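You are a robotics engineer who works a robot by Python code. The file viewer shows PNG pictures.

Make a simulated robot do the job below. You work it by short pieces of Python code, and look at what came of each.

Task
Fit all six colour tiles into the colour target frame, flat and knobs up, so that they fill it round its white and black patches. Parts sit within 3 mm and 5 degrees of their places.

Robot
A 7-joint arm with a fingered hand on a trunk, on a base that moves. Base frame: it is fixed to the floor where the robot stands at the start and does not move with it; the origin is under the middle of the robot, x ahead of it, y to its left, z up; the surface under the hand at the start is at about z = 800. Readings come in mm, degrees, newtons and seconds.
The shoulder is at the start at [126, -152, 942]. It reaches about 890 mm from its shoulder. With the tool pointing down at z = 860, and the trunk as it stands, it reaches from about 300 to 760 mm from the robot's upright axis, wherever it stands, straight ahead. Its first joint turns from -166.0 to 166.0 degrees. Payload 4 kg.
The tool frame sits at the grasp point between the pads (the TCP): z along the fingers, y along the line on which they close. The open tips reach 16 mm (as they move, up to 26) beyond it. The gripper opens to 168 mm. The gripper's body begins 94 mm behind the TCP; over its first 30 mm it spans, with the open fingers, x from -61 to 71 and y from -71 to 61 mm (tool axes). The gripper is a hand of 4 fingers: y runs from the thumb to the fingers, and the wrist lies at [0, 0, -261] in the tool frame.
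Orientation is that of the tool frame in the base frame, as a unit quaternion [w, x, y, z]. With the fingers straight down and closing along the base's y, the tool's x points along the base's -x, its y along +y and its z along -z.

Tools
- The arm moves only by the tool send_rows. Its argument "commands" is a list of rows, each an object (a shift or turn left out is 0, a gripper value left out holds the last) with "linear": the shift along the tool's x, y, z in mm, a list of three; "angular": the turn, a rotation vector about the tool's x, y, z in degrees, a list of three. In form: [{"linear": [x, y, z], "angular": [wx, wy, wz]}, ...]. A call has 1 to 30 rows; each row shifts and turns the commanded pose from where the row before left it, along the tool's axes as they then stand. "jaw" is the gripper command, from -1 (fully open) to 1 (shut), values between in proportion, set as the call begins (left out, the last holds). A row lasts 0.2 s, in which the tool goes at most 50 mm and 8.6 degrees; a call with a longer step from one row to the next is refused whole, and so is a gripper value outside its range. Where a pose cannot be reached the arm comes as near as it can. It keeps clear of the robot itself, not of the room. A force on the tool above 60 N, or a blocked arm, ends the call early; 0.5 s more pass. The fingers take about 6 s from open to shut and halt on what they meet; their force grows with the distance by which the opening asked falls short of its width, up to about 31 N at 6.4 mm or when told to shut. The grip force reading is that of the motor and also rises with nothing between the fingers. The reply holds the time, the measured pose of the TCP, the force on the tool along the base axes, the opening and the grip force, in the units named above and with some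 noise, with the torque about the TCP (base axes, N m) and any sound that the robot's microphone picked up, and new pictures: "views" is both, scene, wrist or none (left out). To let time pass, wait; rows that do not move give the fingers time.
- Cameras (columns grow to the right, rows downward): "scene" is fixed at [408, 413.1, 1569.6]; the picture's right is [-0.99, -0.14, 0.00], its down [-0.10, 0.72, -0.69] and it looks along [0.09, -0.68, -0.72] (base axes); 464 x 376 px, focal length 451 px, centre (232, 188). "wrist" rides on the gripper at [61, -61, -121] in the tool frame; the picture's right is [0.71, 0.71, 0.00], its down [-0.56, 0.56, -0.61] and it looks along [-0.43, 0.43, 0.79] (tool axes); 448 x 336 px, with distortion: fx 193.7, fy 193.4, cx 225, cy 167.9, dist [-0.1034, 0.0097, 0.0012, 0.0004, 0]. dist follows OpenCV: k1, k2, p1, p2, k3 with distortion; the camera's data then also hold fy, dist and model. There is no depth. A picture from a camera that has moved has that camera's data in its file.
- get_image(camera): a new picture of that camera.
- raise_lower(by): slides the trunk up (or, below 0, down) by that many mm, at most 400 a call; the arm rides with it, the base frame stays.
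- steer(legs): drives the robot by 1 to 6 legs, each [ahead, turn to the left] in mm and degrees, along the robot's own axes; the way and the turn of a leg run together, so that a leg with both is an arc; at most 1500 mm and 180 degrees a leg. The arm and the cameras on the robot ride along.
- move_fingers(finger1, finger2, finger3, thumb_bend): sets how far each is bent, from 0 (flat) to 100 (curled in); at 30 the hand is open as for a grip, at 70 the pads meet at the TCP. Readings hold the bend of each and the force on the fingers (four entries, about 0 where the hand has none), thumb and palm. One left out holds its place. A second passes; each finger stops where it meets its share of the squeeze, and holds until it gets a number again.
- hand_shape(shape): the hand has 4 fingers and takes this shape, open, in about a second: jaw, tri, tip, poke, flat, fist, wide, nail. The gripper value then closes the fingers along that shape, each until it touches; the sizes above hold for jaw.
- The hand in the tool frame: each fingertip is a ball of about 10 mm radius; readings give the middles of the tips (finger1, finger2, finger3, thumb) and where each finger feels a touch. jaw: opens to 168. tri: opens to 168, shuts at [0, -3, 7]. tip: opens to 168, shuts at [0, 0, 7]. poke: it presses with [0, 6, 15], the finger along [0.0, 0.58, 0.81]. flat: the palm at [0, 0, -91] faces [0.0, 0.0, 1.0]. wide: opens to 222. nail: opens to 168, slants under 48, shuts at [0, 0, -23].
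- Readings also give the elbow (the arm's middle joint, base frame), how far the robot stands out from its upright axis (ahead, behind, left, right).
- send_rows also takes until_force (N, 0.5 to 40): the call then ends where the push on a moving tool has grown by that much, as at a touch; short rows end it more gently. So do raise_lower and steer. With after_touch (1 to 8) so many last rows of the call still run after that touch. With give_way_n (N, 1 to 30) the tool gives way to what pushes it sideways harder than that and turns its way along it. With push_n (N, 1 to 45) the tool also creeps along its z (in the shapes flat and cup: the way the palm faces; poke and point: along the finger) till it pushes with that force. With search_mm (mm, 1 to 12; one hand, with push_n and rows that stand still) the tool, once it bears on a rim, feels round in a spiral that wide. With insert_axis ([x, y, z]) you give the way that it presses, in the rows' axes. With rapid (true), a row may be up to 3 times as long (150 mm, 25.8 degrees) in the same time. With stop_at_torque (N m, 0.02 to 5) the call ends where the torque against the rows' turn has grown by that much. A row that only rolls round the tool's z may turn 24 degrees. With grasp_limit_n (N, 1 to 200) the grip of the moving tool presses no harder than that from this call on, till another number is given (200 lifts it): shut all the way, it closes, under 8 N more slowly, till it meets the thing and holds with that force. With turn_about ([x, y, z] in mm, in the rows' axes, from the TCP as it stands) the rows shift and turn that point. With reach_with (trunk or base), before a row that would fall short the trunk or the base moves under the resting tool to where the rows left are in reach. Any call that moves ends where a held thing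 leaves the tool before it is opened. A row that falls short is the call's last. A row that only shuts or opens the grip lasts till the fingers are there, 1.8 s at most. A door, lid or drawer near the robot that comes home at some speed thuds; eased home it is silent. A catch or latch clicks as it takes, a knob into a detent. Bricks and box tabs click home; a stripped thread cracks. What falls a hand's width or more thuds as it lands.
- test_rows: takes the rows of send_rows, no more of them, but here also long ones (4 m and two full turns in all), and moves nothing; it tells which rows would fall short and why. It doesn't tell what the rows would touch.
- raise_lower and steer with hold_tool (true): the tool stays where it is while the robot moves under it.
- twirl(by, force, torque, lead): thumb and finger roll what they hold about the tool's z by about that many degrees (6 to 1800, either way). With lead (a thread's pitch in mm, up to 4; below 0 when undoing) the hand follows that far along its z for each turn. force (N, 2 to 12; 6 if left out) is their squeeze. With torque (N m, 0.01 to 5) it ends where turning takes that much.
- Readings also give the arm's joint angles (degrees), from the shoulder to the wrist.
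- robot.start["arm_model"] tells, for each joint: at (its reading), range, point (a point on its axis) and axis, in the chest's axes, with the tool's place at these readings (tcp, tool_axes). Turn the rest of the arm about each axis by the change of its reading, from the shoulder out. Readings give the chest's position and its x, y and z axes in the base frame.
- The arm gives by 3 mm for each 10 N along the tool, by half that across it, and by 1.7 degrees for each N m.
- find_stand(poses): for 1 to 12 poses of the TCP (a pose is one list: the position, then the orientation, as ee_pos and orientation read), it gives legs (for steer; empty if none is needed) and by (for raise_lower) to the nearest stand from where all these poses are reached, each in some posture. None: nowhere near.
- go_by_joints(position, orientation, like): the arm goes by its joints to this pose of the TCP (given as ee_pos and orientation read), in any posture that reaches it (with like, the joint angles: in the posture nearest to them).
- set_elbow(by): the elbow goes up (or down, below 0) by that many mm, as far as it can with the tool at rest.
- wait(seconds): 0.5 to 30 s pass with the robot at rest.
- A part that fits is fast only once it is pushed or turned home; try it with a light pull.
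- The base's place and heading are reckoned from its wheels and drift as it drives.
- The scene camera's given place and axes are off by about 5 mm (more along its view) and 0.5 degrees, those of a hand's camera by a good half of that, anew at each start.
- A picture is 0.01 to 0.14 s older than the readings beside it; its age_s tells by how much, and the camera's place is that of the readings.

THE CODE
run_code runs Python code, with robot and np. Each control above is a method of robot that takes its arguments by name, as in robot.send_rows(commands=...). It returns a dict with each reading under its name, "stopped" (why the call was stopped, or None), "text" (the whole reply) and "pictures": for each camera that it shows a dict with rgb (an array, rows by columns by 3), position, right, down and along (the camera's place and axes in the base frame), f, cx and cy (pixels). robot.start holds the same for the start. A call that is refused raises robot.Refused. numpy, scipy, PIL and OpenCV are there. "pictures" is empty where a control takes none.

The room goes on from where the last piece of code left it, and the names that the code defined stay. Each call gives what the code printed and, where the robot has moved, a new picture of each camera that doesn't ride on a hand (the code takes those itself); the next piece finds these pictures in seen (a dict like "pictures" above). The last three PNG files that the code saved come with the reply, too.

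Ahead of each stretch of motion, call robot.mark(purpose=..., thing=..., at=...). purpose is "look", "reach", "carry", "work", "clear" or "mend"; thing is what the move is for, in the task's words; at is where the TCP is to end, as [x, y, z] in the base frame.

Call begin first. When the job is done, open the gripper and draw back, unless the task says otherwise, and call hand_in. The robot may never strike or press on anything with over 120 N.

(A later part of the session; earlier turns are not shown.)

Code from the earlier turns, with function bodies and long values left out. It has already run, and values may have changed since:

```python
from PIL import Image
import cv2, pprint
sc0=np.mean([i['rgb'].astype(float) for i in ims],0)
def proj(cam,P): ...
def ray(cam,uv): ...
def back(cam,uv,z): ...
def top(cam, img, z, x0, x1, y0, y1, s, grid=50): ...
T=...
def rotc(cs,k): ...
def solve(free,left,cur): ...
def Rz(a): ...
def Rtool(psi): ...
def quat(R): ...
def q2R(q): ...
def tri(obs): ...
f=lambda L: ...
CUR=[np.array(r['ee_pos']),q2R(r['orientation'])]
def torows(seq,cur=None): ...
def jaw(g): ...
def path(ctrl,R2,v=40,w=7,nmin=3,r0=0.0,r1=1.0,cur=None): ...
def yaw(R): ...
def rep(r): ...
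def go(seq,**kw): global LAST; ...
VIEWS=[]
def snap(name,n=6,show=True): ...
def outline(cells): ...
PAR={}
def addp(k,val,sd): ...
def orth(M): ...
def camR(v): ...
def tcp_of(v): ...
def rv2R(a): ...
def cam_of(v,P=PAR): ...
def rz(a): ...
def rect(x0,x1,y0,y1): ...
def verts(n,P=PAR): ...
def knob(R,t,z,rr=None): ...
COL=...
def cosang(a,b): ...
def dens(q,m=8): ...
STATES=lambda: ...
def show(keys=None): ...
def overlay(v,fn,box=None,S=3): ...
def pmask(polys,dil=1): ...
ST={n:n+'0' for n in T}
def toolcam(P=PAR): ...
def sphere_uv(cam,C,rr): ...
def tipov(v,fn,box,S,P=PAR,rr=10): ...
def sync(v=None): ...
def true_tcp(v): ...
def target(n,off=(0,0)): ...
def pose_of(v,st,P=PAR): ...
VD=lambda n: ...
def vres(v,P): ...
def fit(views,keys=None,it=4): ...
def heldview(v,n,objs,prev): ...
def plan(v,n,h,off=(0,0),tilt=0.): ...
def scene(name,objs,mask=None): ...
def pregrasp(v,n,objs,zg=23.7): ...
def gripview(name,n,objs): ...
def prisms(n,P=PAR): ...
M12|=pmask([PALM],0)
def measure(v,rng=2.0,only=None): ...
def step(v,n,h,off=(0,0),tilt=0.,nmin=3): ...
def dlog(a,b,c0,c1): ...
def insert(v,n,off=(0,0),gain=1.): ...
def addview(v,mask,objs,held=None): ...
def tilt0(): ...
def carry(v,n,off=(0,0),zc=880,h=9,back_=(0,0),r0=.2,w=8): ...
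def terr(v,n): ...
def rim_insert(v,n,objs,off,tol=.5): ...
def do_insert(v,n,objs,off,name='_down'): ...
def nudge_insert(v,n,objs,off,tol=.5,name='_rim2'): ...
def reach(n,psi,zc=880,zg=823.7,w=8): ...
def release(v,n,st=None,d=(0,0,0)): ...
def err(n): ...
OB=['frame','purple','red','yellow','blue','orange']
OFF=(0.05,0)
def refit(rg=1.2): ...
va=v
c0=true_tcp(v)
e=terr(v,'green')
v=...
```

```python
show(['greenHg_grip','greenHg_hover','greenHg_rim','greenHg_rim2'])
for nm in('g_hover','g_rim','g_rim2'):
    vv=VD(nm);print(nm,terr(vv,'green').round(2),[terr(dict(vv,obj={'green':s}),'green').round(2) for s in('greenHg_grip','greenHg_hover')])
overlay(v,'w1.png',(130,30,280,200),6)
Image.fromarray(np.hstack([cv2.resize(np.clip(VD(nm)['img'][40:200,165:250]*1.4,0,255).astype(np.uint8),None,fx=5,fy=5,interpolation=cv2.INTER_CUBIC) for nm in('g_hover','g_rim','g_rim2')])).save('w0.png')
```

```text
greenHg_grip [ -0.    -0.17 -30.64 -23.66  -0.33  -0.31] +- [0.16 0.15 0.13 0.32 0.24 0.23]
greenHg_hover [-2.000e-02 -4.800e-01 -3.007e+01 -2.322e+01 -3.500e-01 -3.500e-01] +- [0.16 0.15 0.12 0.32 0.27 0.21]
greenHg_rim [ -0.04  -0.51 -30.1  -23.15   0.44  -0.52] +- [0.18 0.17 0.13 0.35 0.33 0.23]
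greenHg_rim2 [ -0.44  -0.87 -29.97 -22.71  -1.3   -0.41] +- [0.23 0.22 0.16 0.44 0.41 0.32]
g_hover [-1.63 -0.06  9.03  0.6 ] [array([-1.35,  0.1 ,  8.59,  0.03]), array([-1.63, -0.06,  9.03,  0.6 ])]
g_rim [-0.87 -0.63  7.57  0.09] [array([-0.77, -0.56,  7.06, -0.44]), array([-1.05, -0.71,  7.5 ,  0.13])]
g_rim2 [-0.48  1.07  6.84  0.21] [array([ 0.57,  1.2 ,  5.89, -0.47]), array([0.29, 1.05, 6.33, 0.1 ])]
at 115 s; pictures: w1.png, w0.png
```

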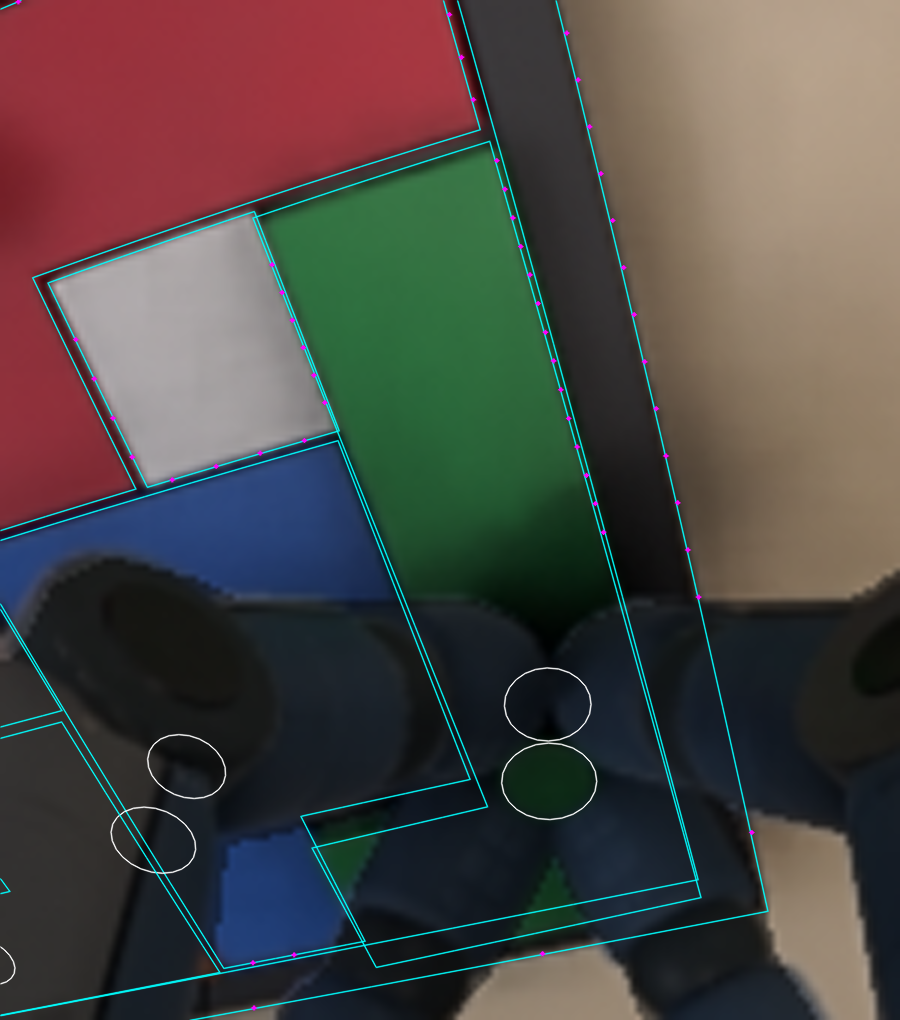

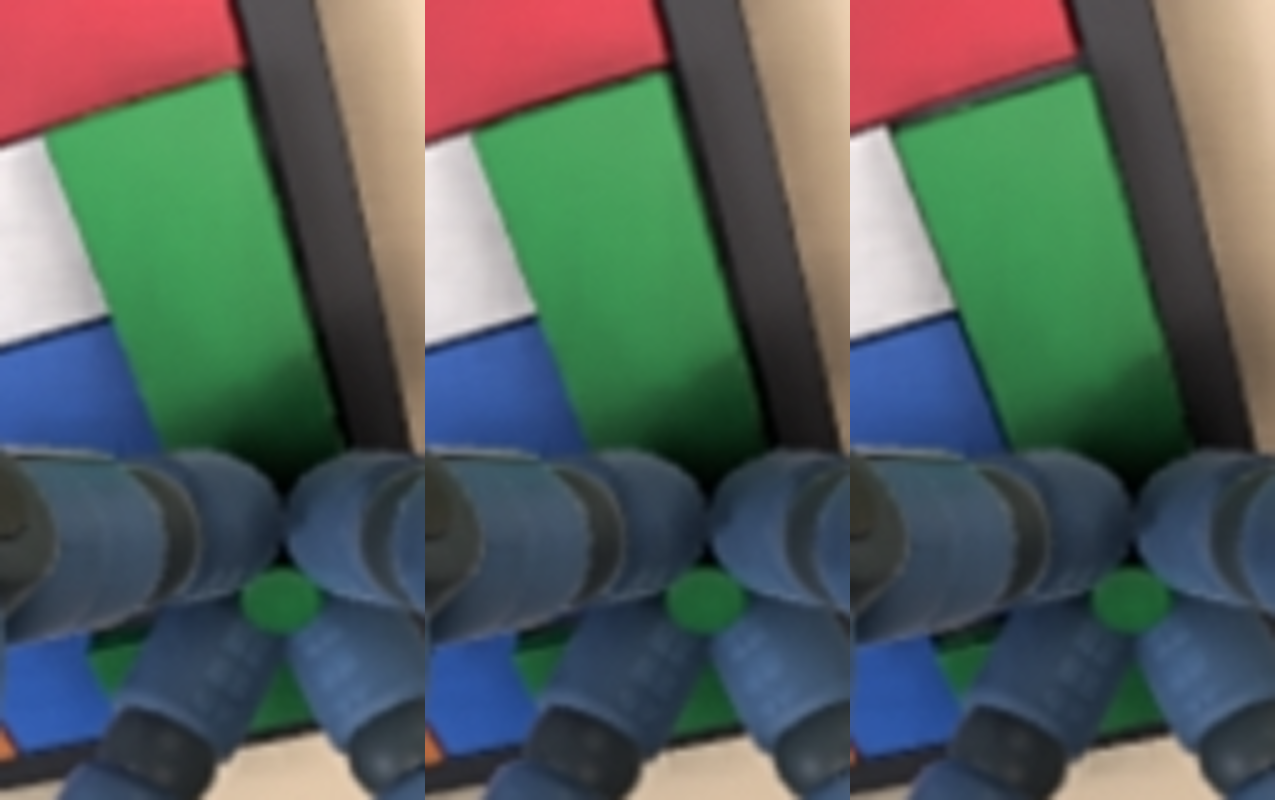

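```python
for nm in('g_rim','g_rim2'): vv=VD(nm);vv['obj']['green']='greenHg_hover';vv.pop('link');vv['obs']['green']=np.zeros((0,10))
def fixedview(name,show_=False):
    v=snap(name,show=show_);v['mask']=M12;v['obj']={n:ST[n] for n in OB};v['obj']['green']='greenHg_hover';addp('v_'+name,[0]*6,[1,1,1,.12,.12,.12])
    for rg in(4,3,2,1.2,1.2): measure(v,rg,only=OB);fit([v],['v_'+name])
    return v
va=v;c0=true_tcp(v);step(v,'green',5.8,(.15,.2),nmin=2)
v=fixedview('g_rim3');dlog(va,v,c0,CUR);e=terr(v,'green');print('at rim',e.round(2))
if abs(e[:2]-OFF).max()<.65 and abs(e[3])<.3:
    insert(v,'green',OFF,.6);v=fixedview('g_down',True);print(terr(v,'green'))
```

```text
tile error (frame axes) [0.14 0.85 6.33] rot [-0.94  0.29  0.1 ] tcp [656.79   8.93 837.22]
{'stopped': None, 't': 115.7, 'ee_pos': [657.3, 7.9, 835.5], 'ft_force': [-0.8, 0.5, -0.8], 'torque': [0.0, 0.0, -0.02], 'finger_gap': 10.8, 'grip_force': 6.6, 'finger forces': [5.7, 9.0, 4.6, 0.0, 7.4, 0.1], 'fingertips': [[13.7, 0.0, 7.0], [0.2, 12.3, 6.3], [-13.8, 0.6, 6.2], [0.3, -13.8, 6.4]], 'joint angles': [-24.5, -45.9, 34.4, 87.4, 0.7, 58.4, 11.6], 'chest position': [63.8, -84.6, 1022.3]} {'touch': [[6.5, -0.2, 6.9], [0.7, 4.1, 7.5], [-6.5, 0.7, 6.3], [-0.4, -6.8, 6.4]], "joints allow a turn about the tool's z of": [170.0, -180.0]}
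 yaw -76.19 cmd [656.42   8.15 836.69] -76.3
cmd [-0.37 -0.77 -0.53] [-0.   0.  -0.1] true [ 0.01 -0.83 -1.35] [-0.02  0.03  0.01] cam [ 0.78 -0.29 -1.58] [-0.07  0.03  0.04] ee [ 0.4 -0.7 -2.8] dq [ 0.1  0.   0.1  0.1 -0.1 -0.1 -0.1]
at rim [0.52 0.25 4.98 0.11]
tile error (frame axes) [0.47 0.25 4.98] rot [-0.96  0.32  0.11] tcp [656.8    8.1  835.87]
{'stopped': None, 't': 117.2, 'ee_pos': [656.9, 7.7, 832.8], 'ft_force': [-0.1, -0.2, 2.3], 'torque': [0.01, -0.03, 0.0], 'finger_gap': 10.7, 'grip_force': 7.4, 'finger forces': [5.9, 9.6, 4.4, 0.1, 7.5, 0.1], 'fingertips': [[13.7, 0.0, 7.0], [-0.6, 12.0, 6.6], [-13.8, 0.6, 6.2], [0.3, -13.8, 6.4]], 'joint angles': [-24.4, -46.0, 34.7, 87.9, 0.7, 57.5, 12.2], 'chest position': [63.6, -84.7, 1022.4]} {'touch': [[5.6, 0.6, 6.7], [-0.1, 5.3, 7.0], [-5.3, 0.9, 5.7], [-0.4, -7.8, 6.4]], "joints allow a turn about the tool's z of": [170.0, -180.0]}
 yaw -76.68 cmd [656.49   8.04 829.68] -76.3
[-0.21874076 -0.08787709  0.50995475 -0.40613798]
at 117 s; pictures: scene, w0.png
```

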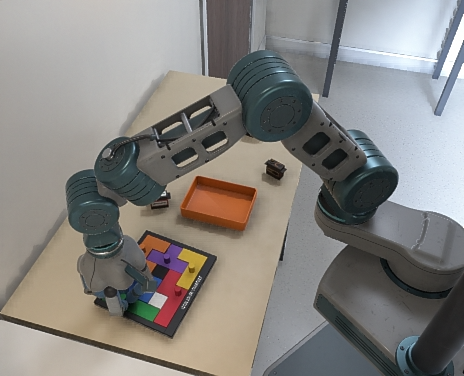

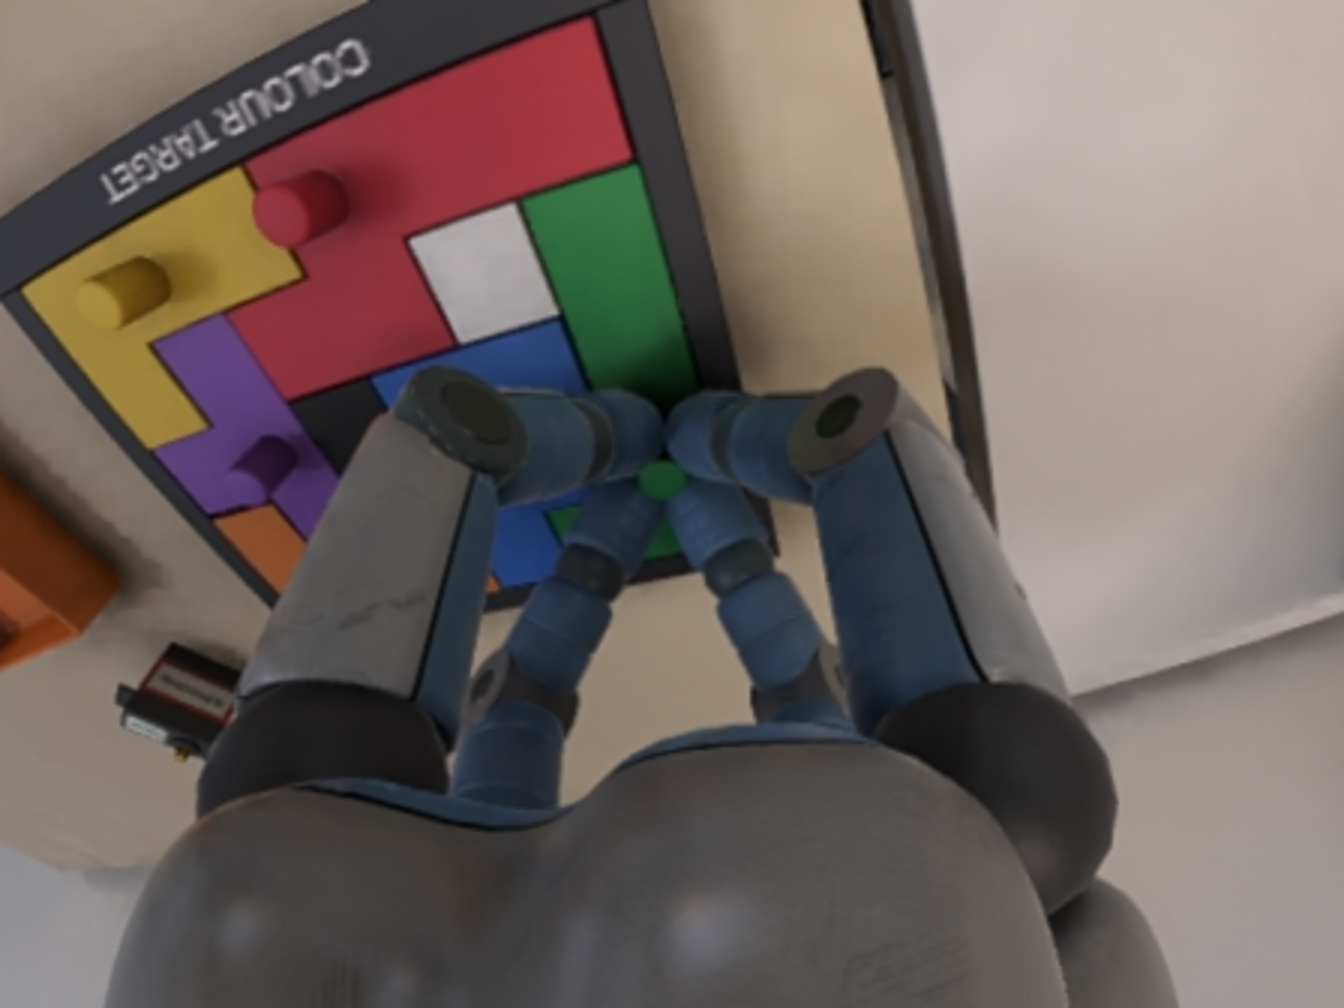

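```python
v=release(v,'green',d=(0,0,1.2))
```

```text
{'stopped': None, 't': 118.8, 'ee_pos': [657.0, 7.9, 832.7], 'ft_force': [-0.6, 0.7, -0.5], 'torque': [0.02, -0.03, 0.02], 'finger_gap': 27.8, 'grip_force': 0.2, 'finger forces': [0.2, 0.1, 0.1, 0.1, 0.1, 0.0], 'fingertips': [[22.3, 0.3, 7.6], [-0.3, 23.0, 6.7], [-22.9, 0.2, 6.4], [-0.1, -23.4, 6.4]], 'joint angles': [-24.5, -46.0, 34.7, 87.9, 0.7, 57.6, 12.2], 'chest position': [63.8, -84.7, 1022.3]} {'mean force': [0.13, -0.25, 0.14], "joints allow a turn about the tool's z of": [170.0, -180.0]}
 yaw -76.68 cmd [655.97   7.96 832.6 ] -76.71
[('g_down', 109, 0.81), ('greenF_rel', 129, 0.86)]
{'green': [-0.31, -0.18, -0.39], 'blue': [-0.02, -0.52, -0.21], 'red': [-0.19, -0.37, -0.14], 'purple': [-0.93, 0.23, -0.16], 'orange': [0.8, -0.68, 0.16], 'yellow': [0.05, -0.75, -0.3]}
at 119 s; pictures: scene, w0.png
```

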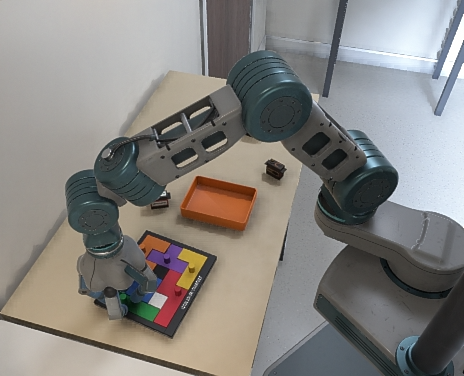

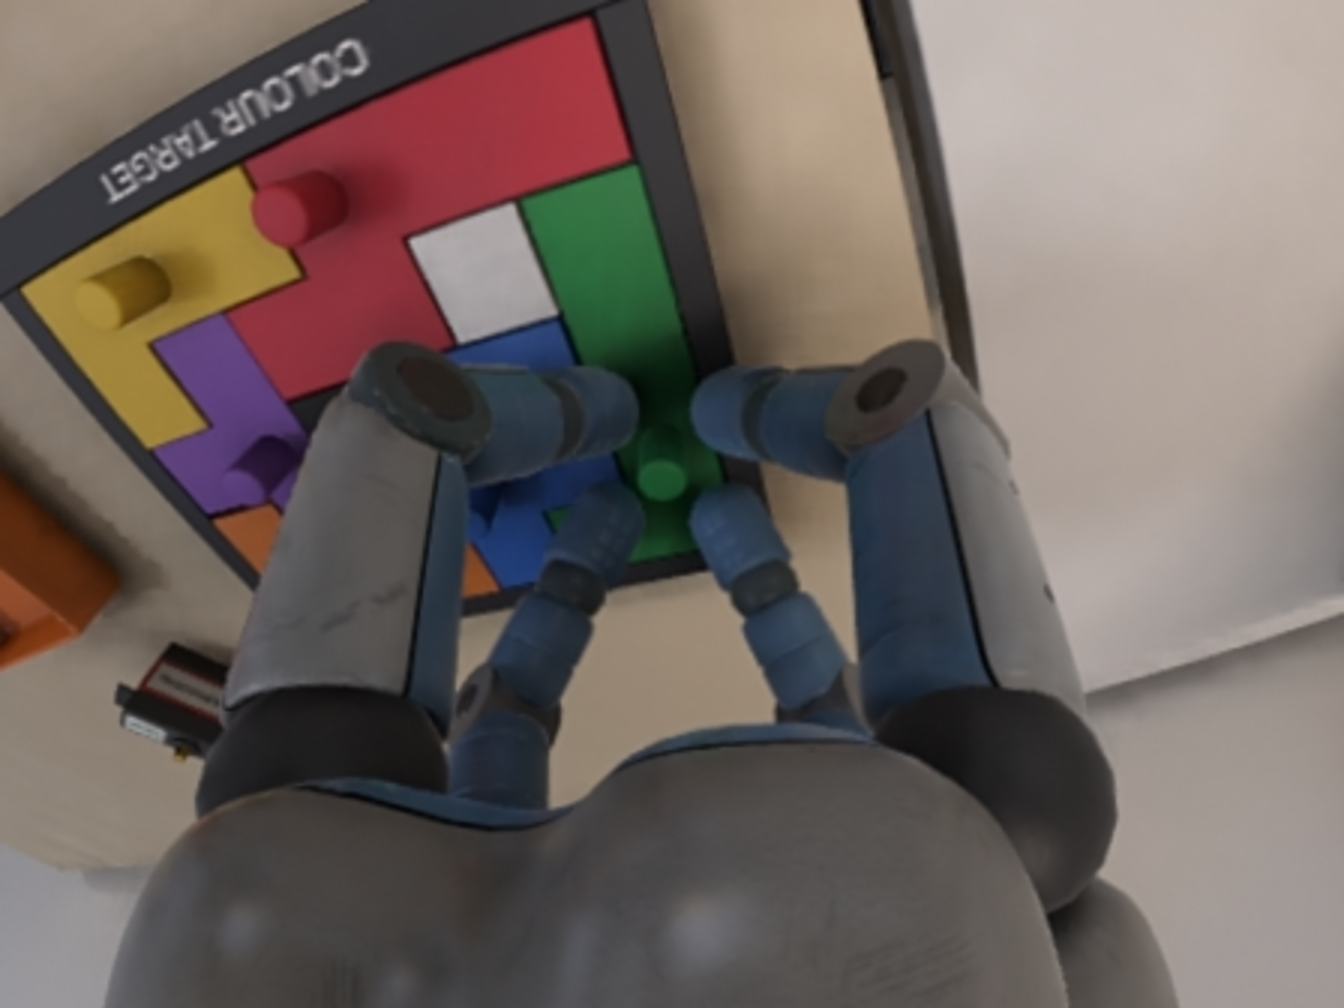

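```python
a,b,_=CUR[0];end=(570.,-110.,1000.)
robot.mark(purpose='clear',thing='colour target frame',at=list(end))
seq=path([(a,b,940),end],CUR[1],v=28)
print(robot.test_rows(commands=torows(seq))['text'])
r=go(seq,jaw=-1)
v=snap('final')
sf=scene('scene_end',['frame']+list(T));overlay(sf,'s1.png',(85,220,230,345),8)
Image.fromarray(np.hstack([cv2.resize(x[90:350,40:310].astype(np.uint8),None,fx=3,fy=3,interpolation=cv2.INTER_CUBIC) for x in(sc0,sf['img'])])).save('s0.png')
```

```text
every row is in reach
fingertips at the last pose, as now bent (base frame): [[565.0, -90.0, 993.0], [593.0, -107.0, 993.0], [576.0, -134.0, 993.0], [548.0, -117.0, 994.0]]
{'stopped': None, 't': 121.8, 'ee_pos': [571.7, -109.9, 1000.7], 'ft_force': [-0.1, 0.2, -0.5], 'torque': [0.01, 0.03, 0.02], 'finger_gap': 167.7, 'grip_force': 0.0, 'finger forces': [0.2, 0.0, 0.0, 0.0, 0.0, 0.0], 'fingertips': [[92.9, -0.2, 6.9], [0.1, 93.1, 7.1], [-93.2, 0.2, 7.5], [0.5, -94.0, 5.7]], 'joint angles': [-12.9, -49.5, 3.2, 98.2, 1.8, 78.4, 2.9], 'chest position': [63.7, -84.7, 1022.3]} {"joints allow a turn about the tool's z of": [180.0, -180.0]}
 yaw -76.44 cmd [ 570. -110. 1000.] -76.67
at 122 s; pictures: scene, w0.png, s1.png, s0.png
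```

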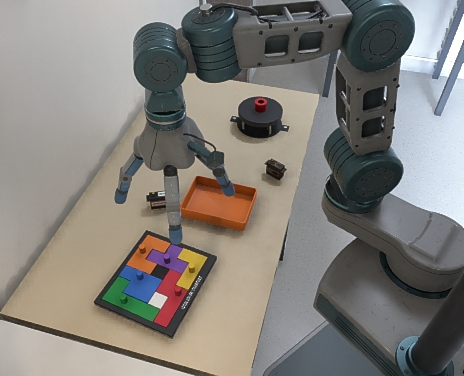

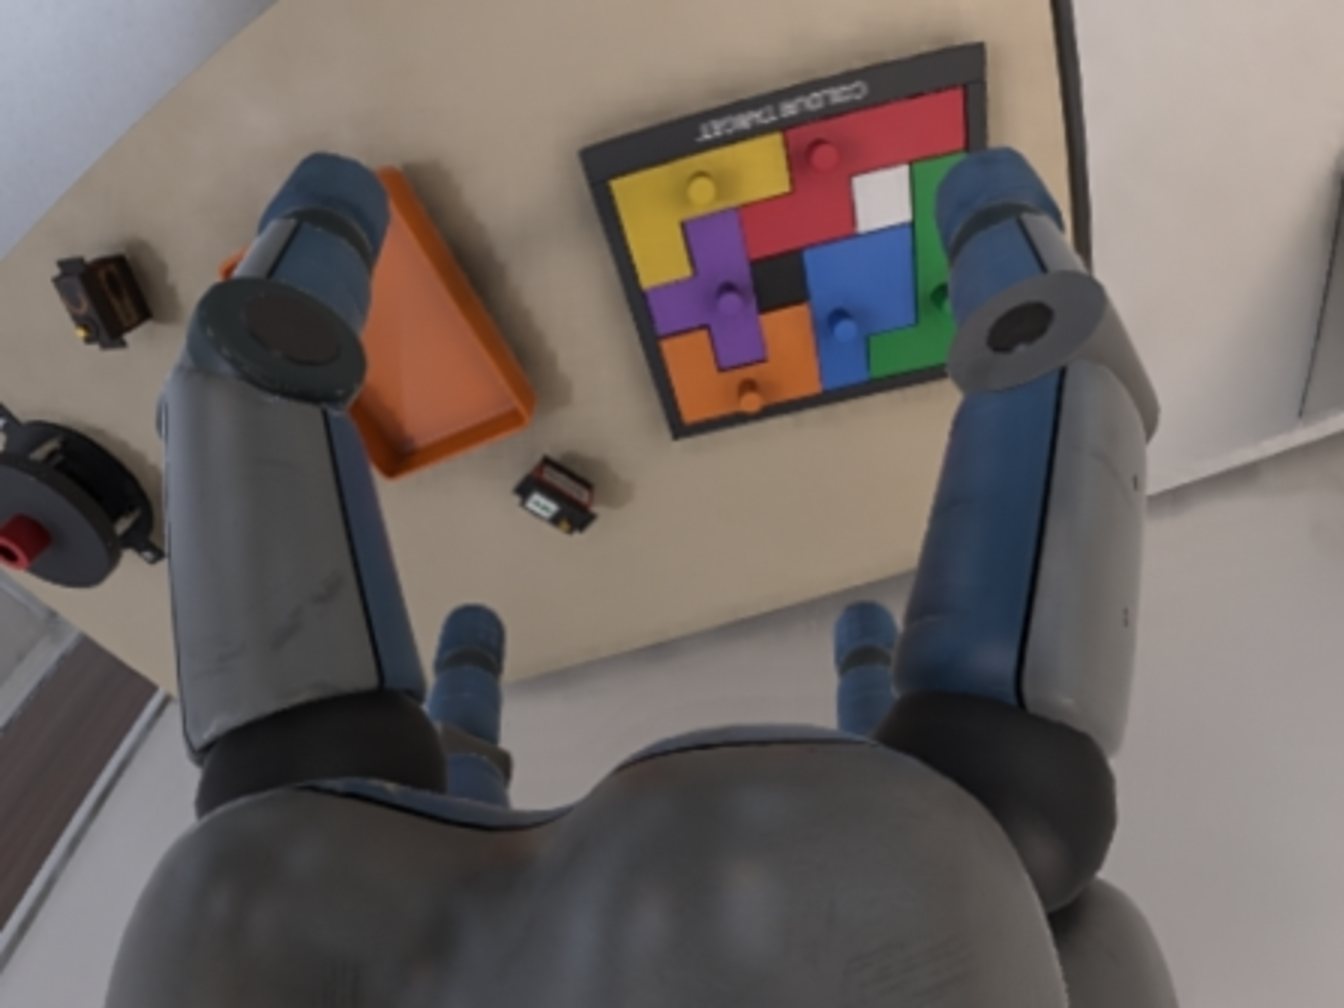

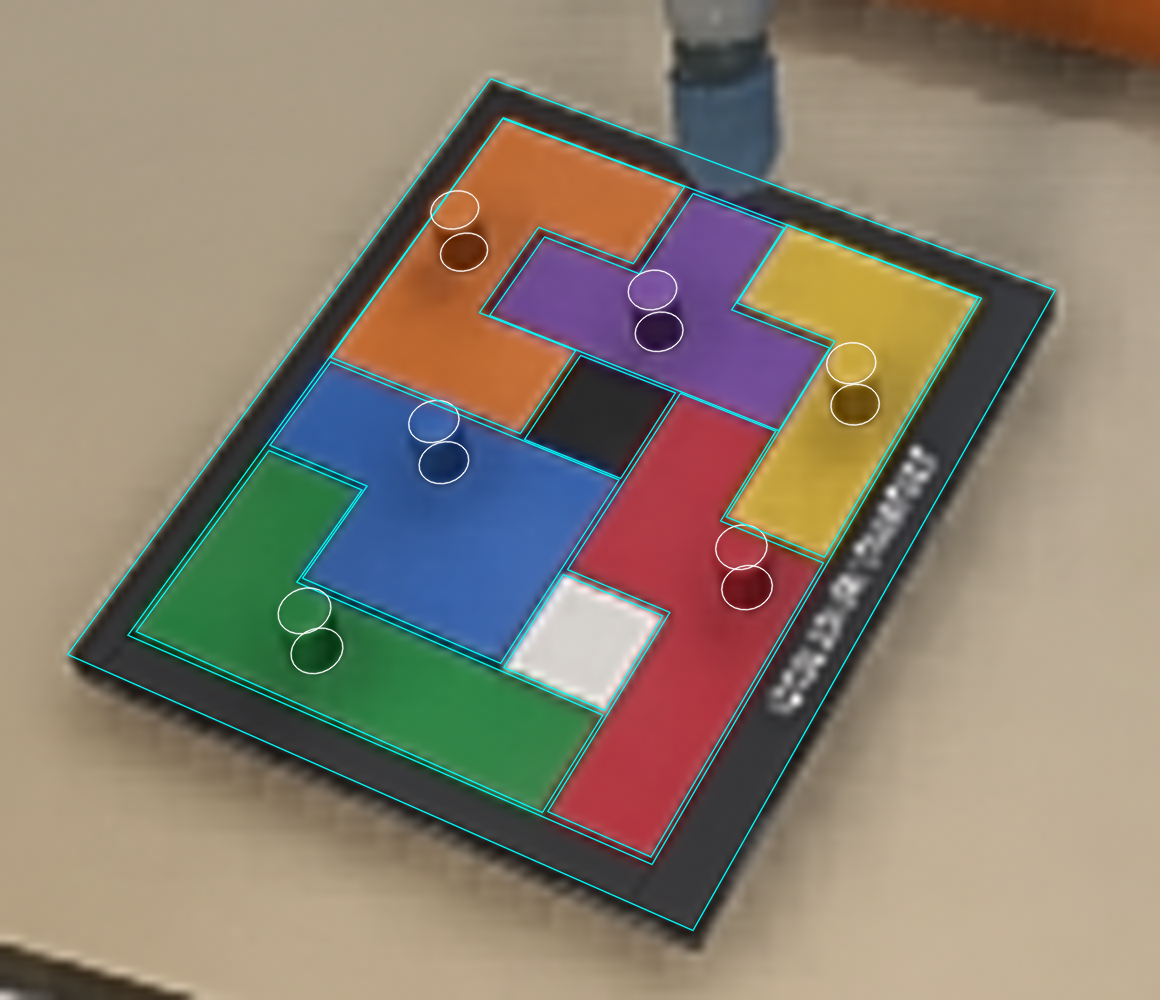

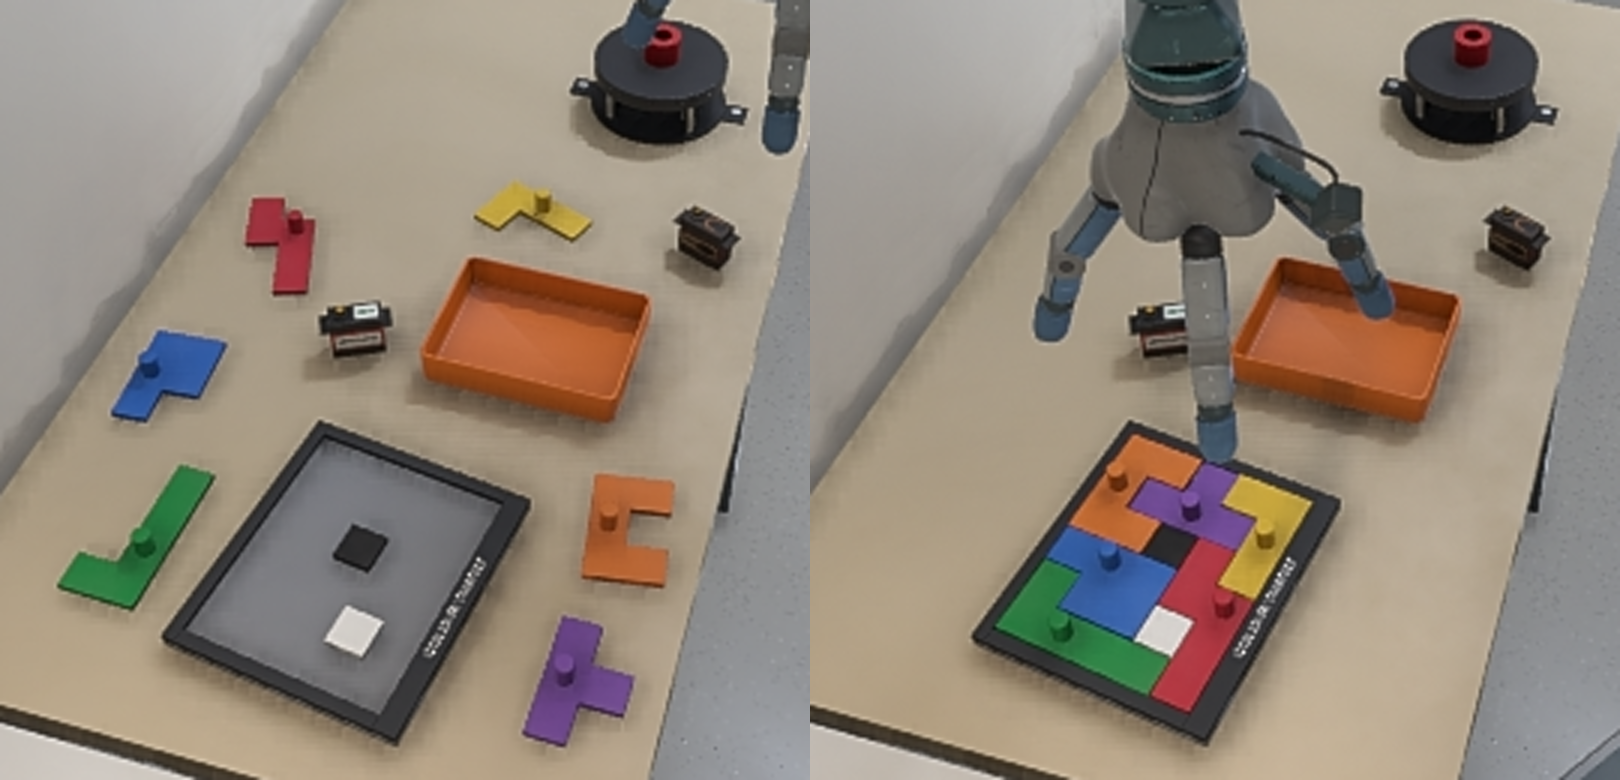

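Request:
hand_in()

```text
Handed in.
```

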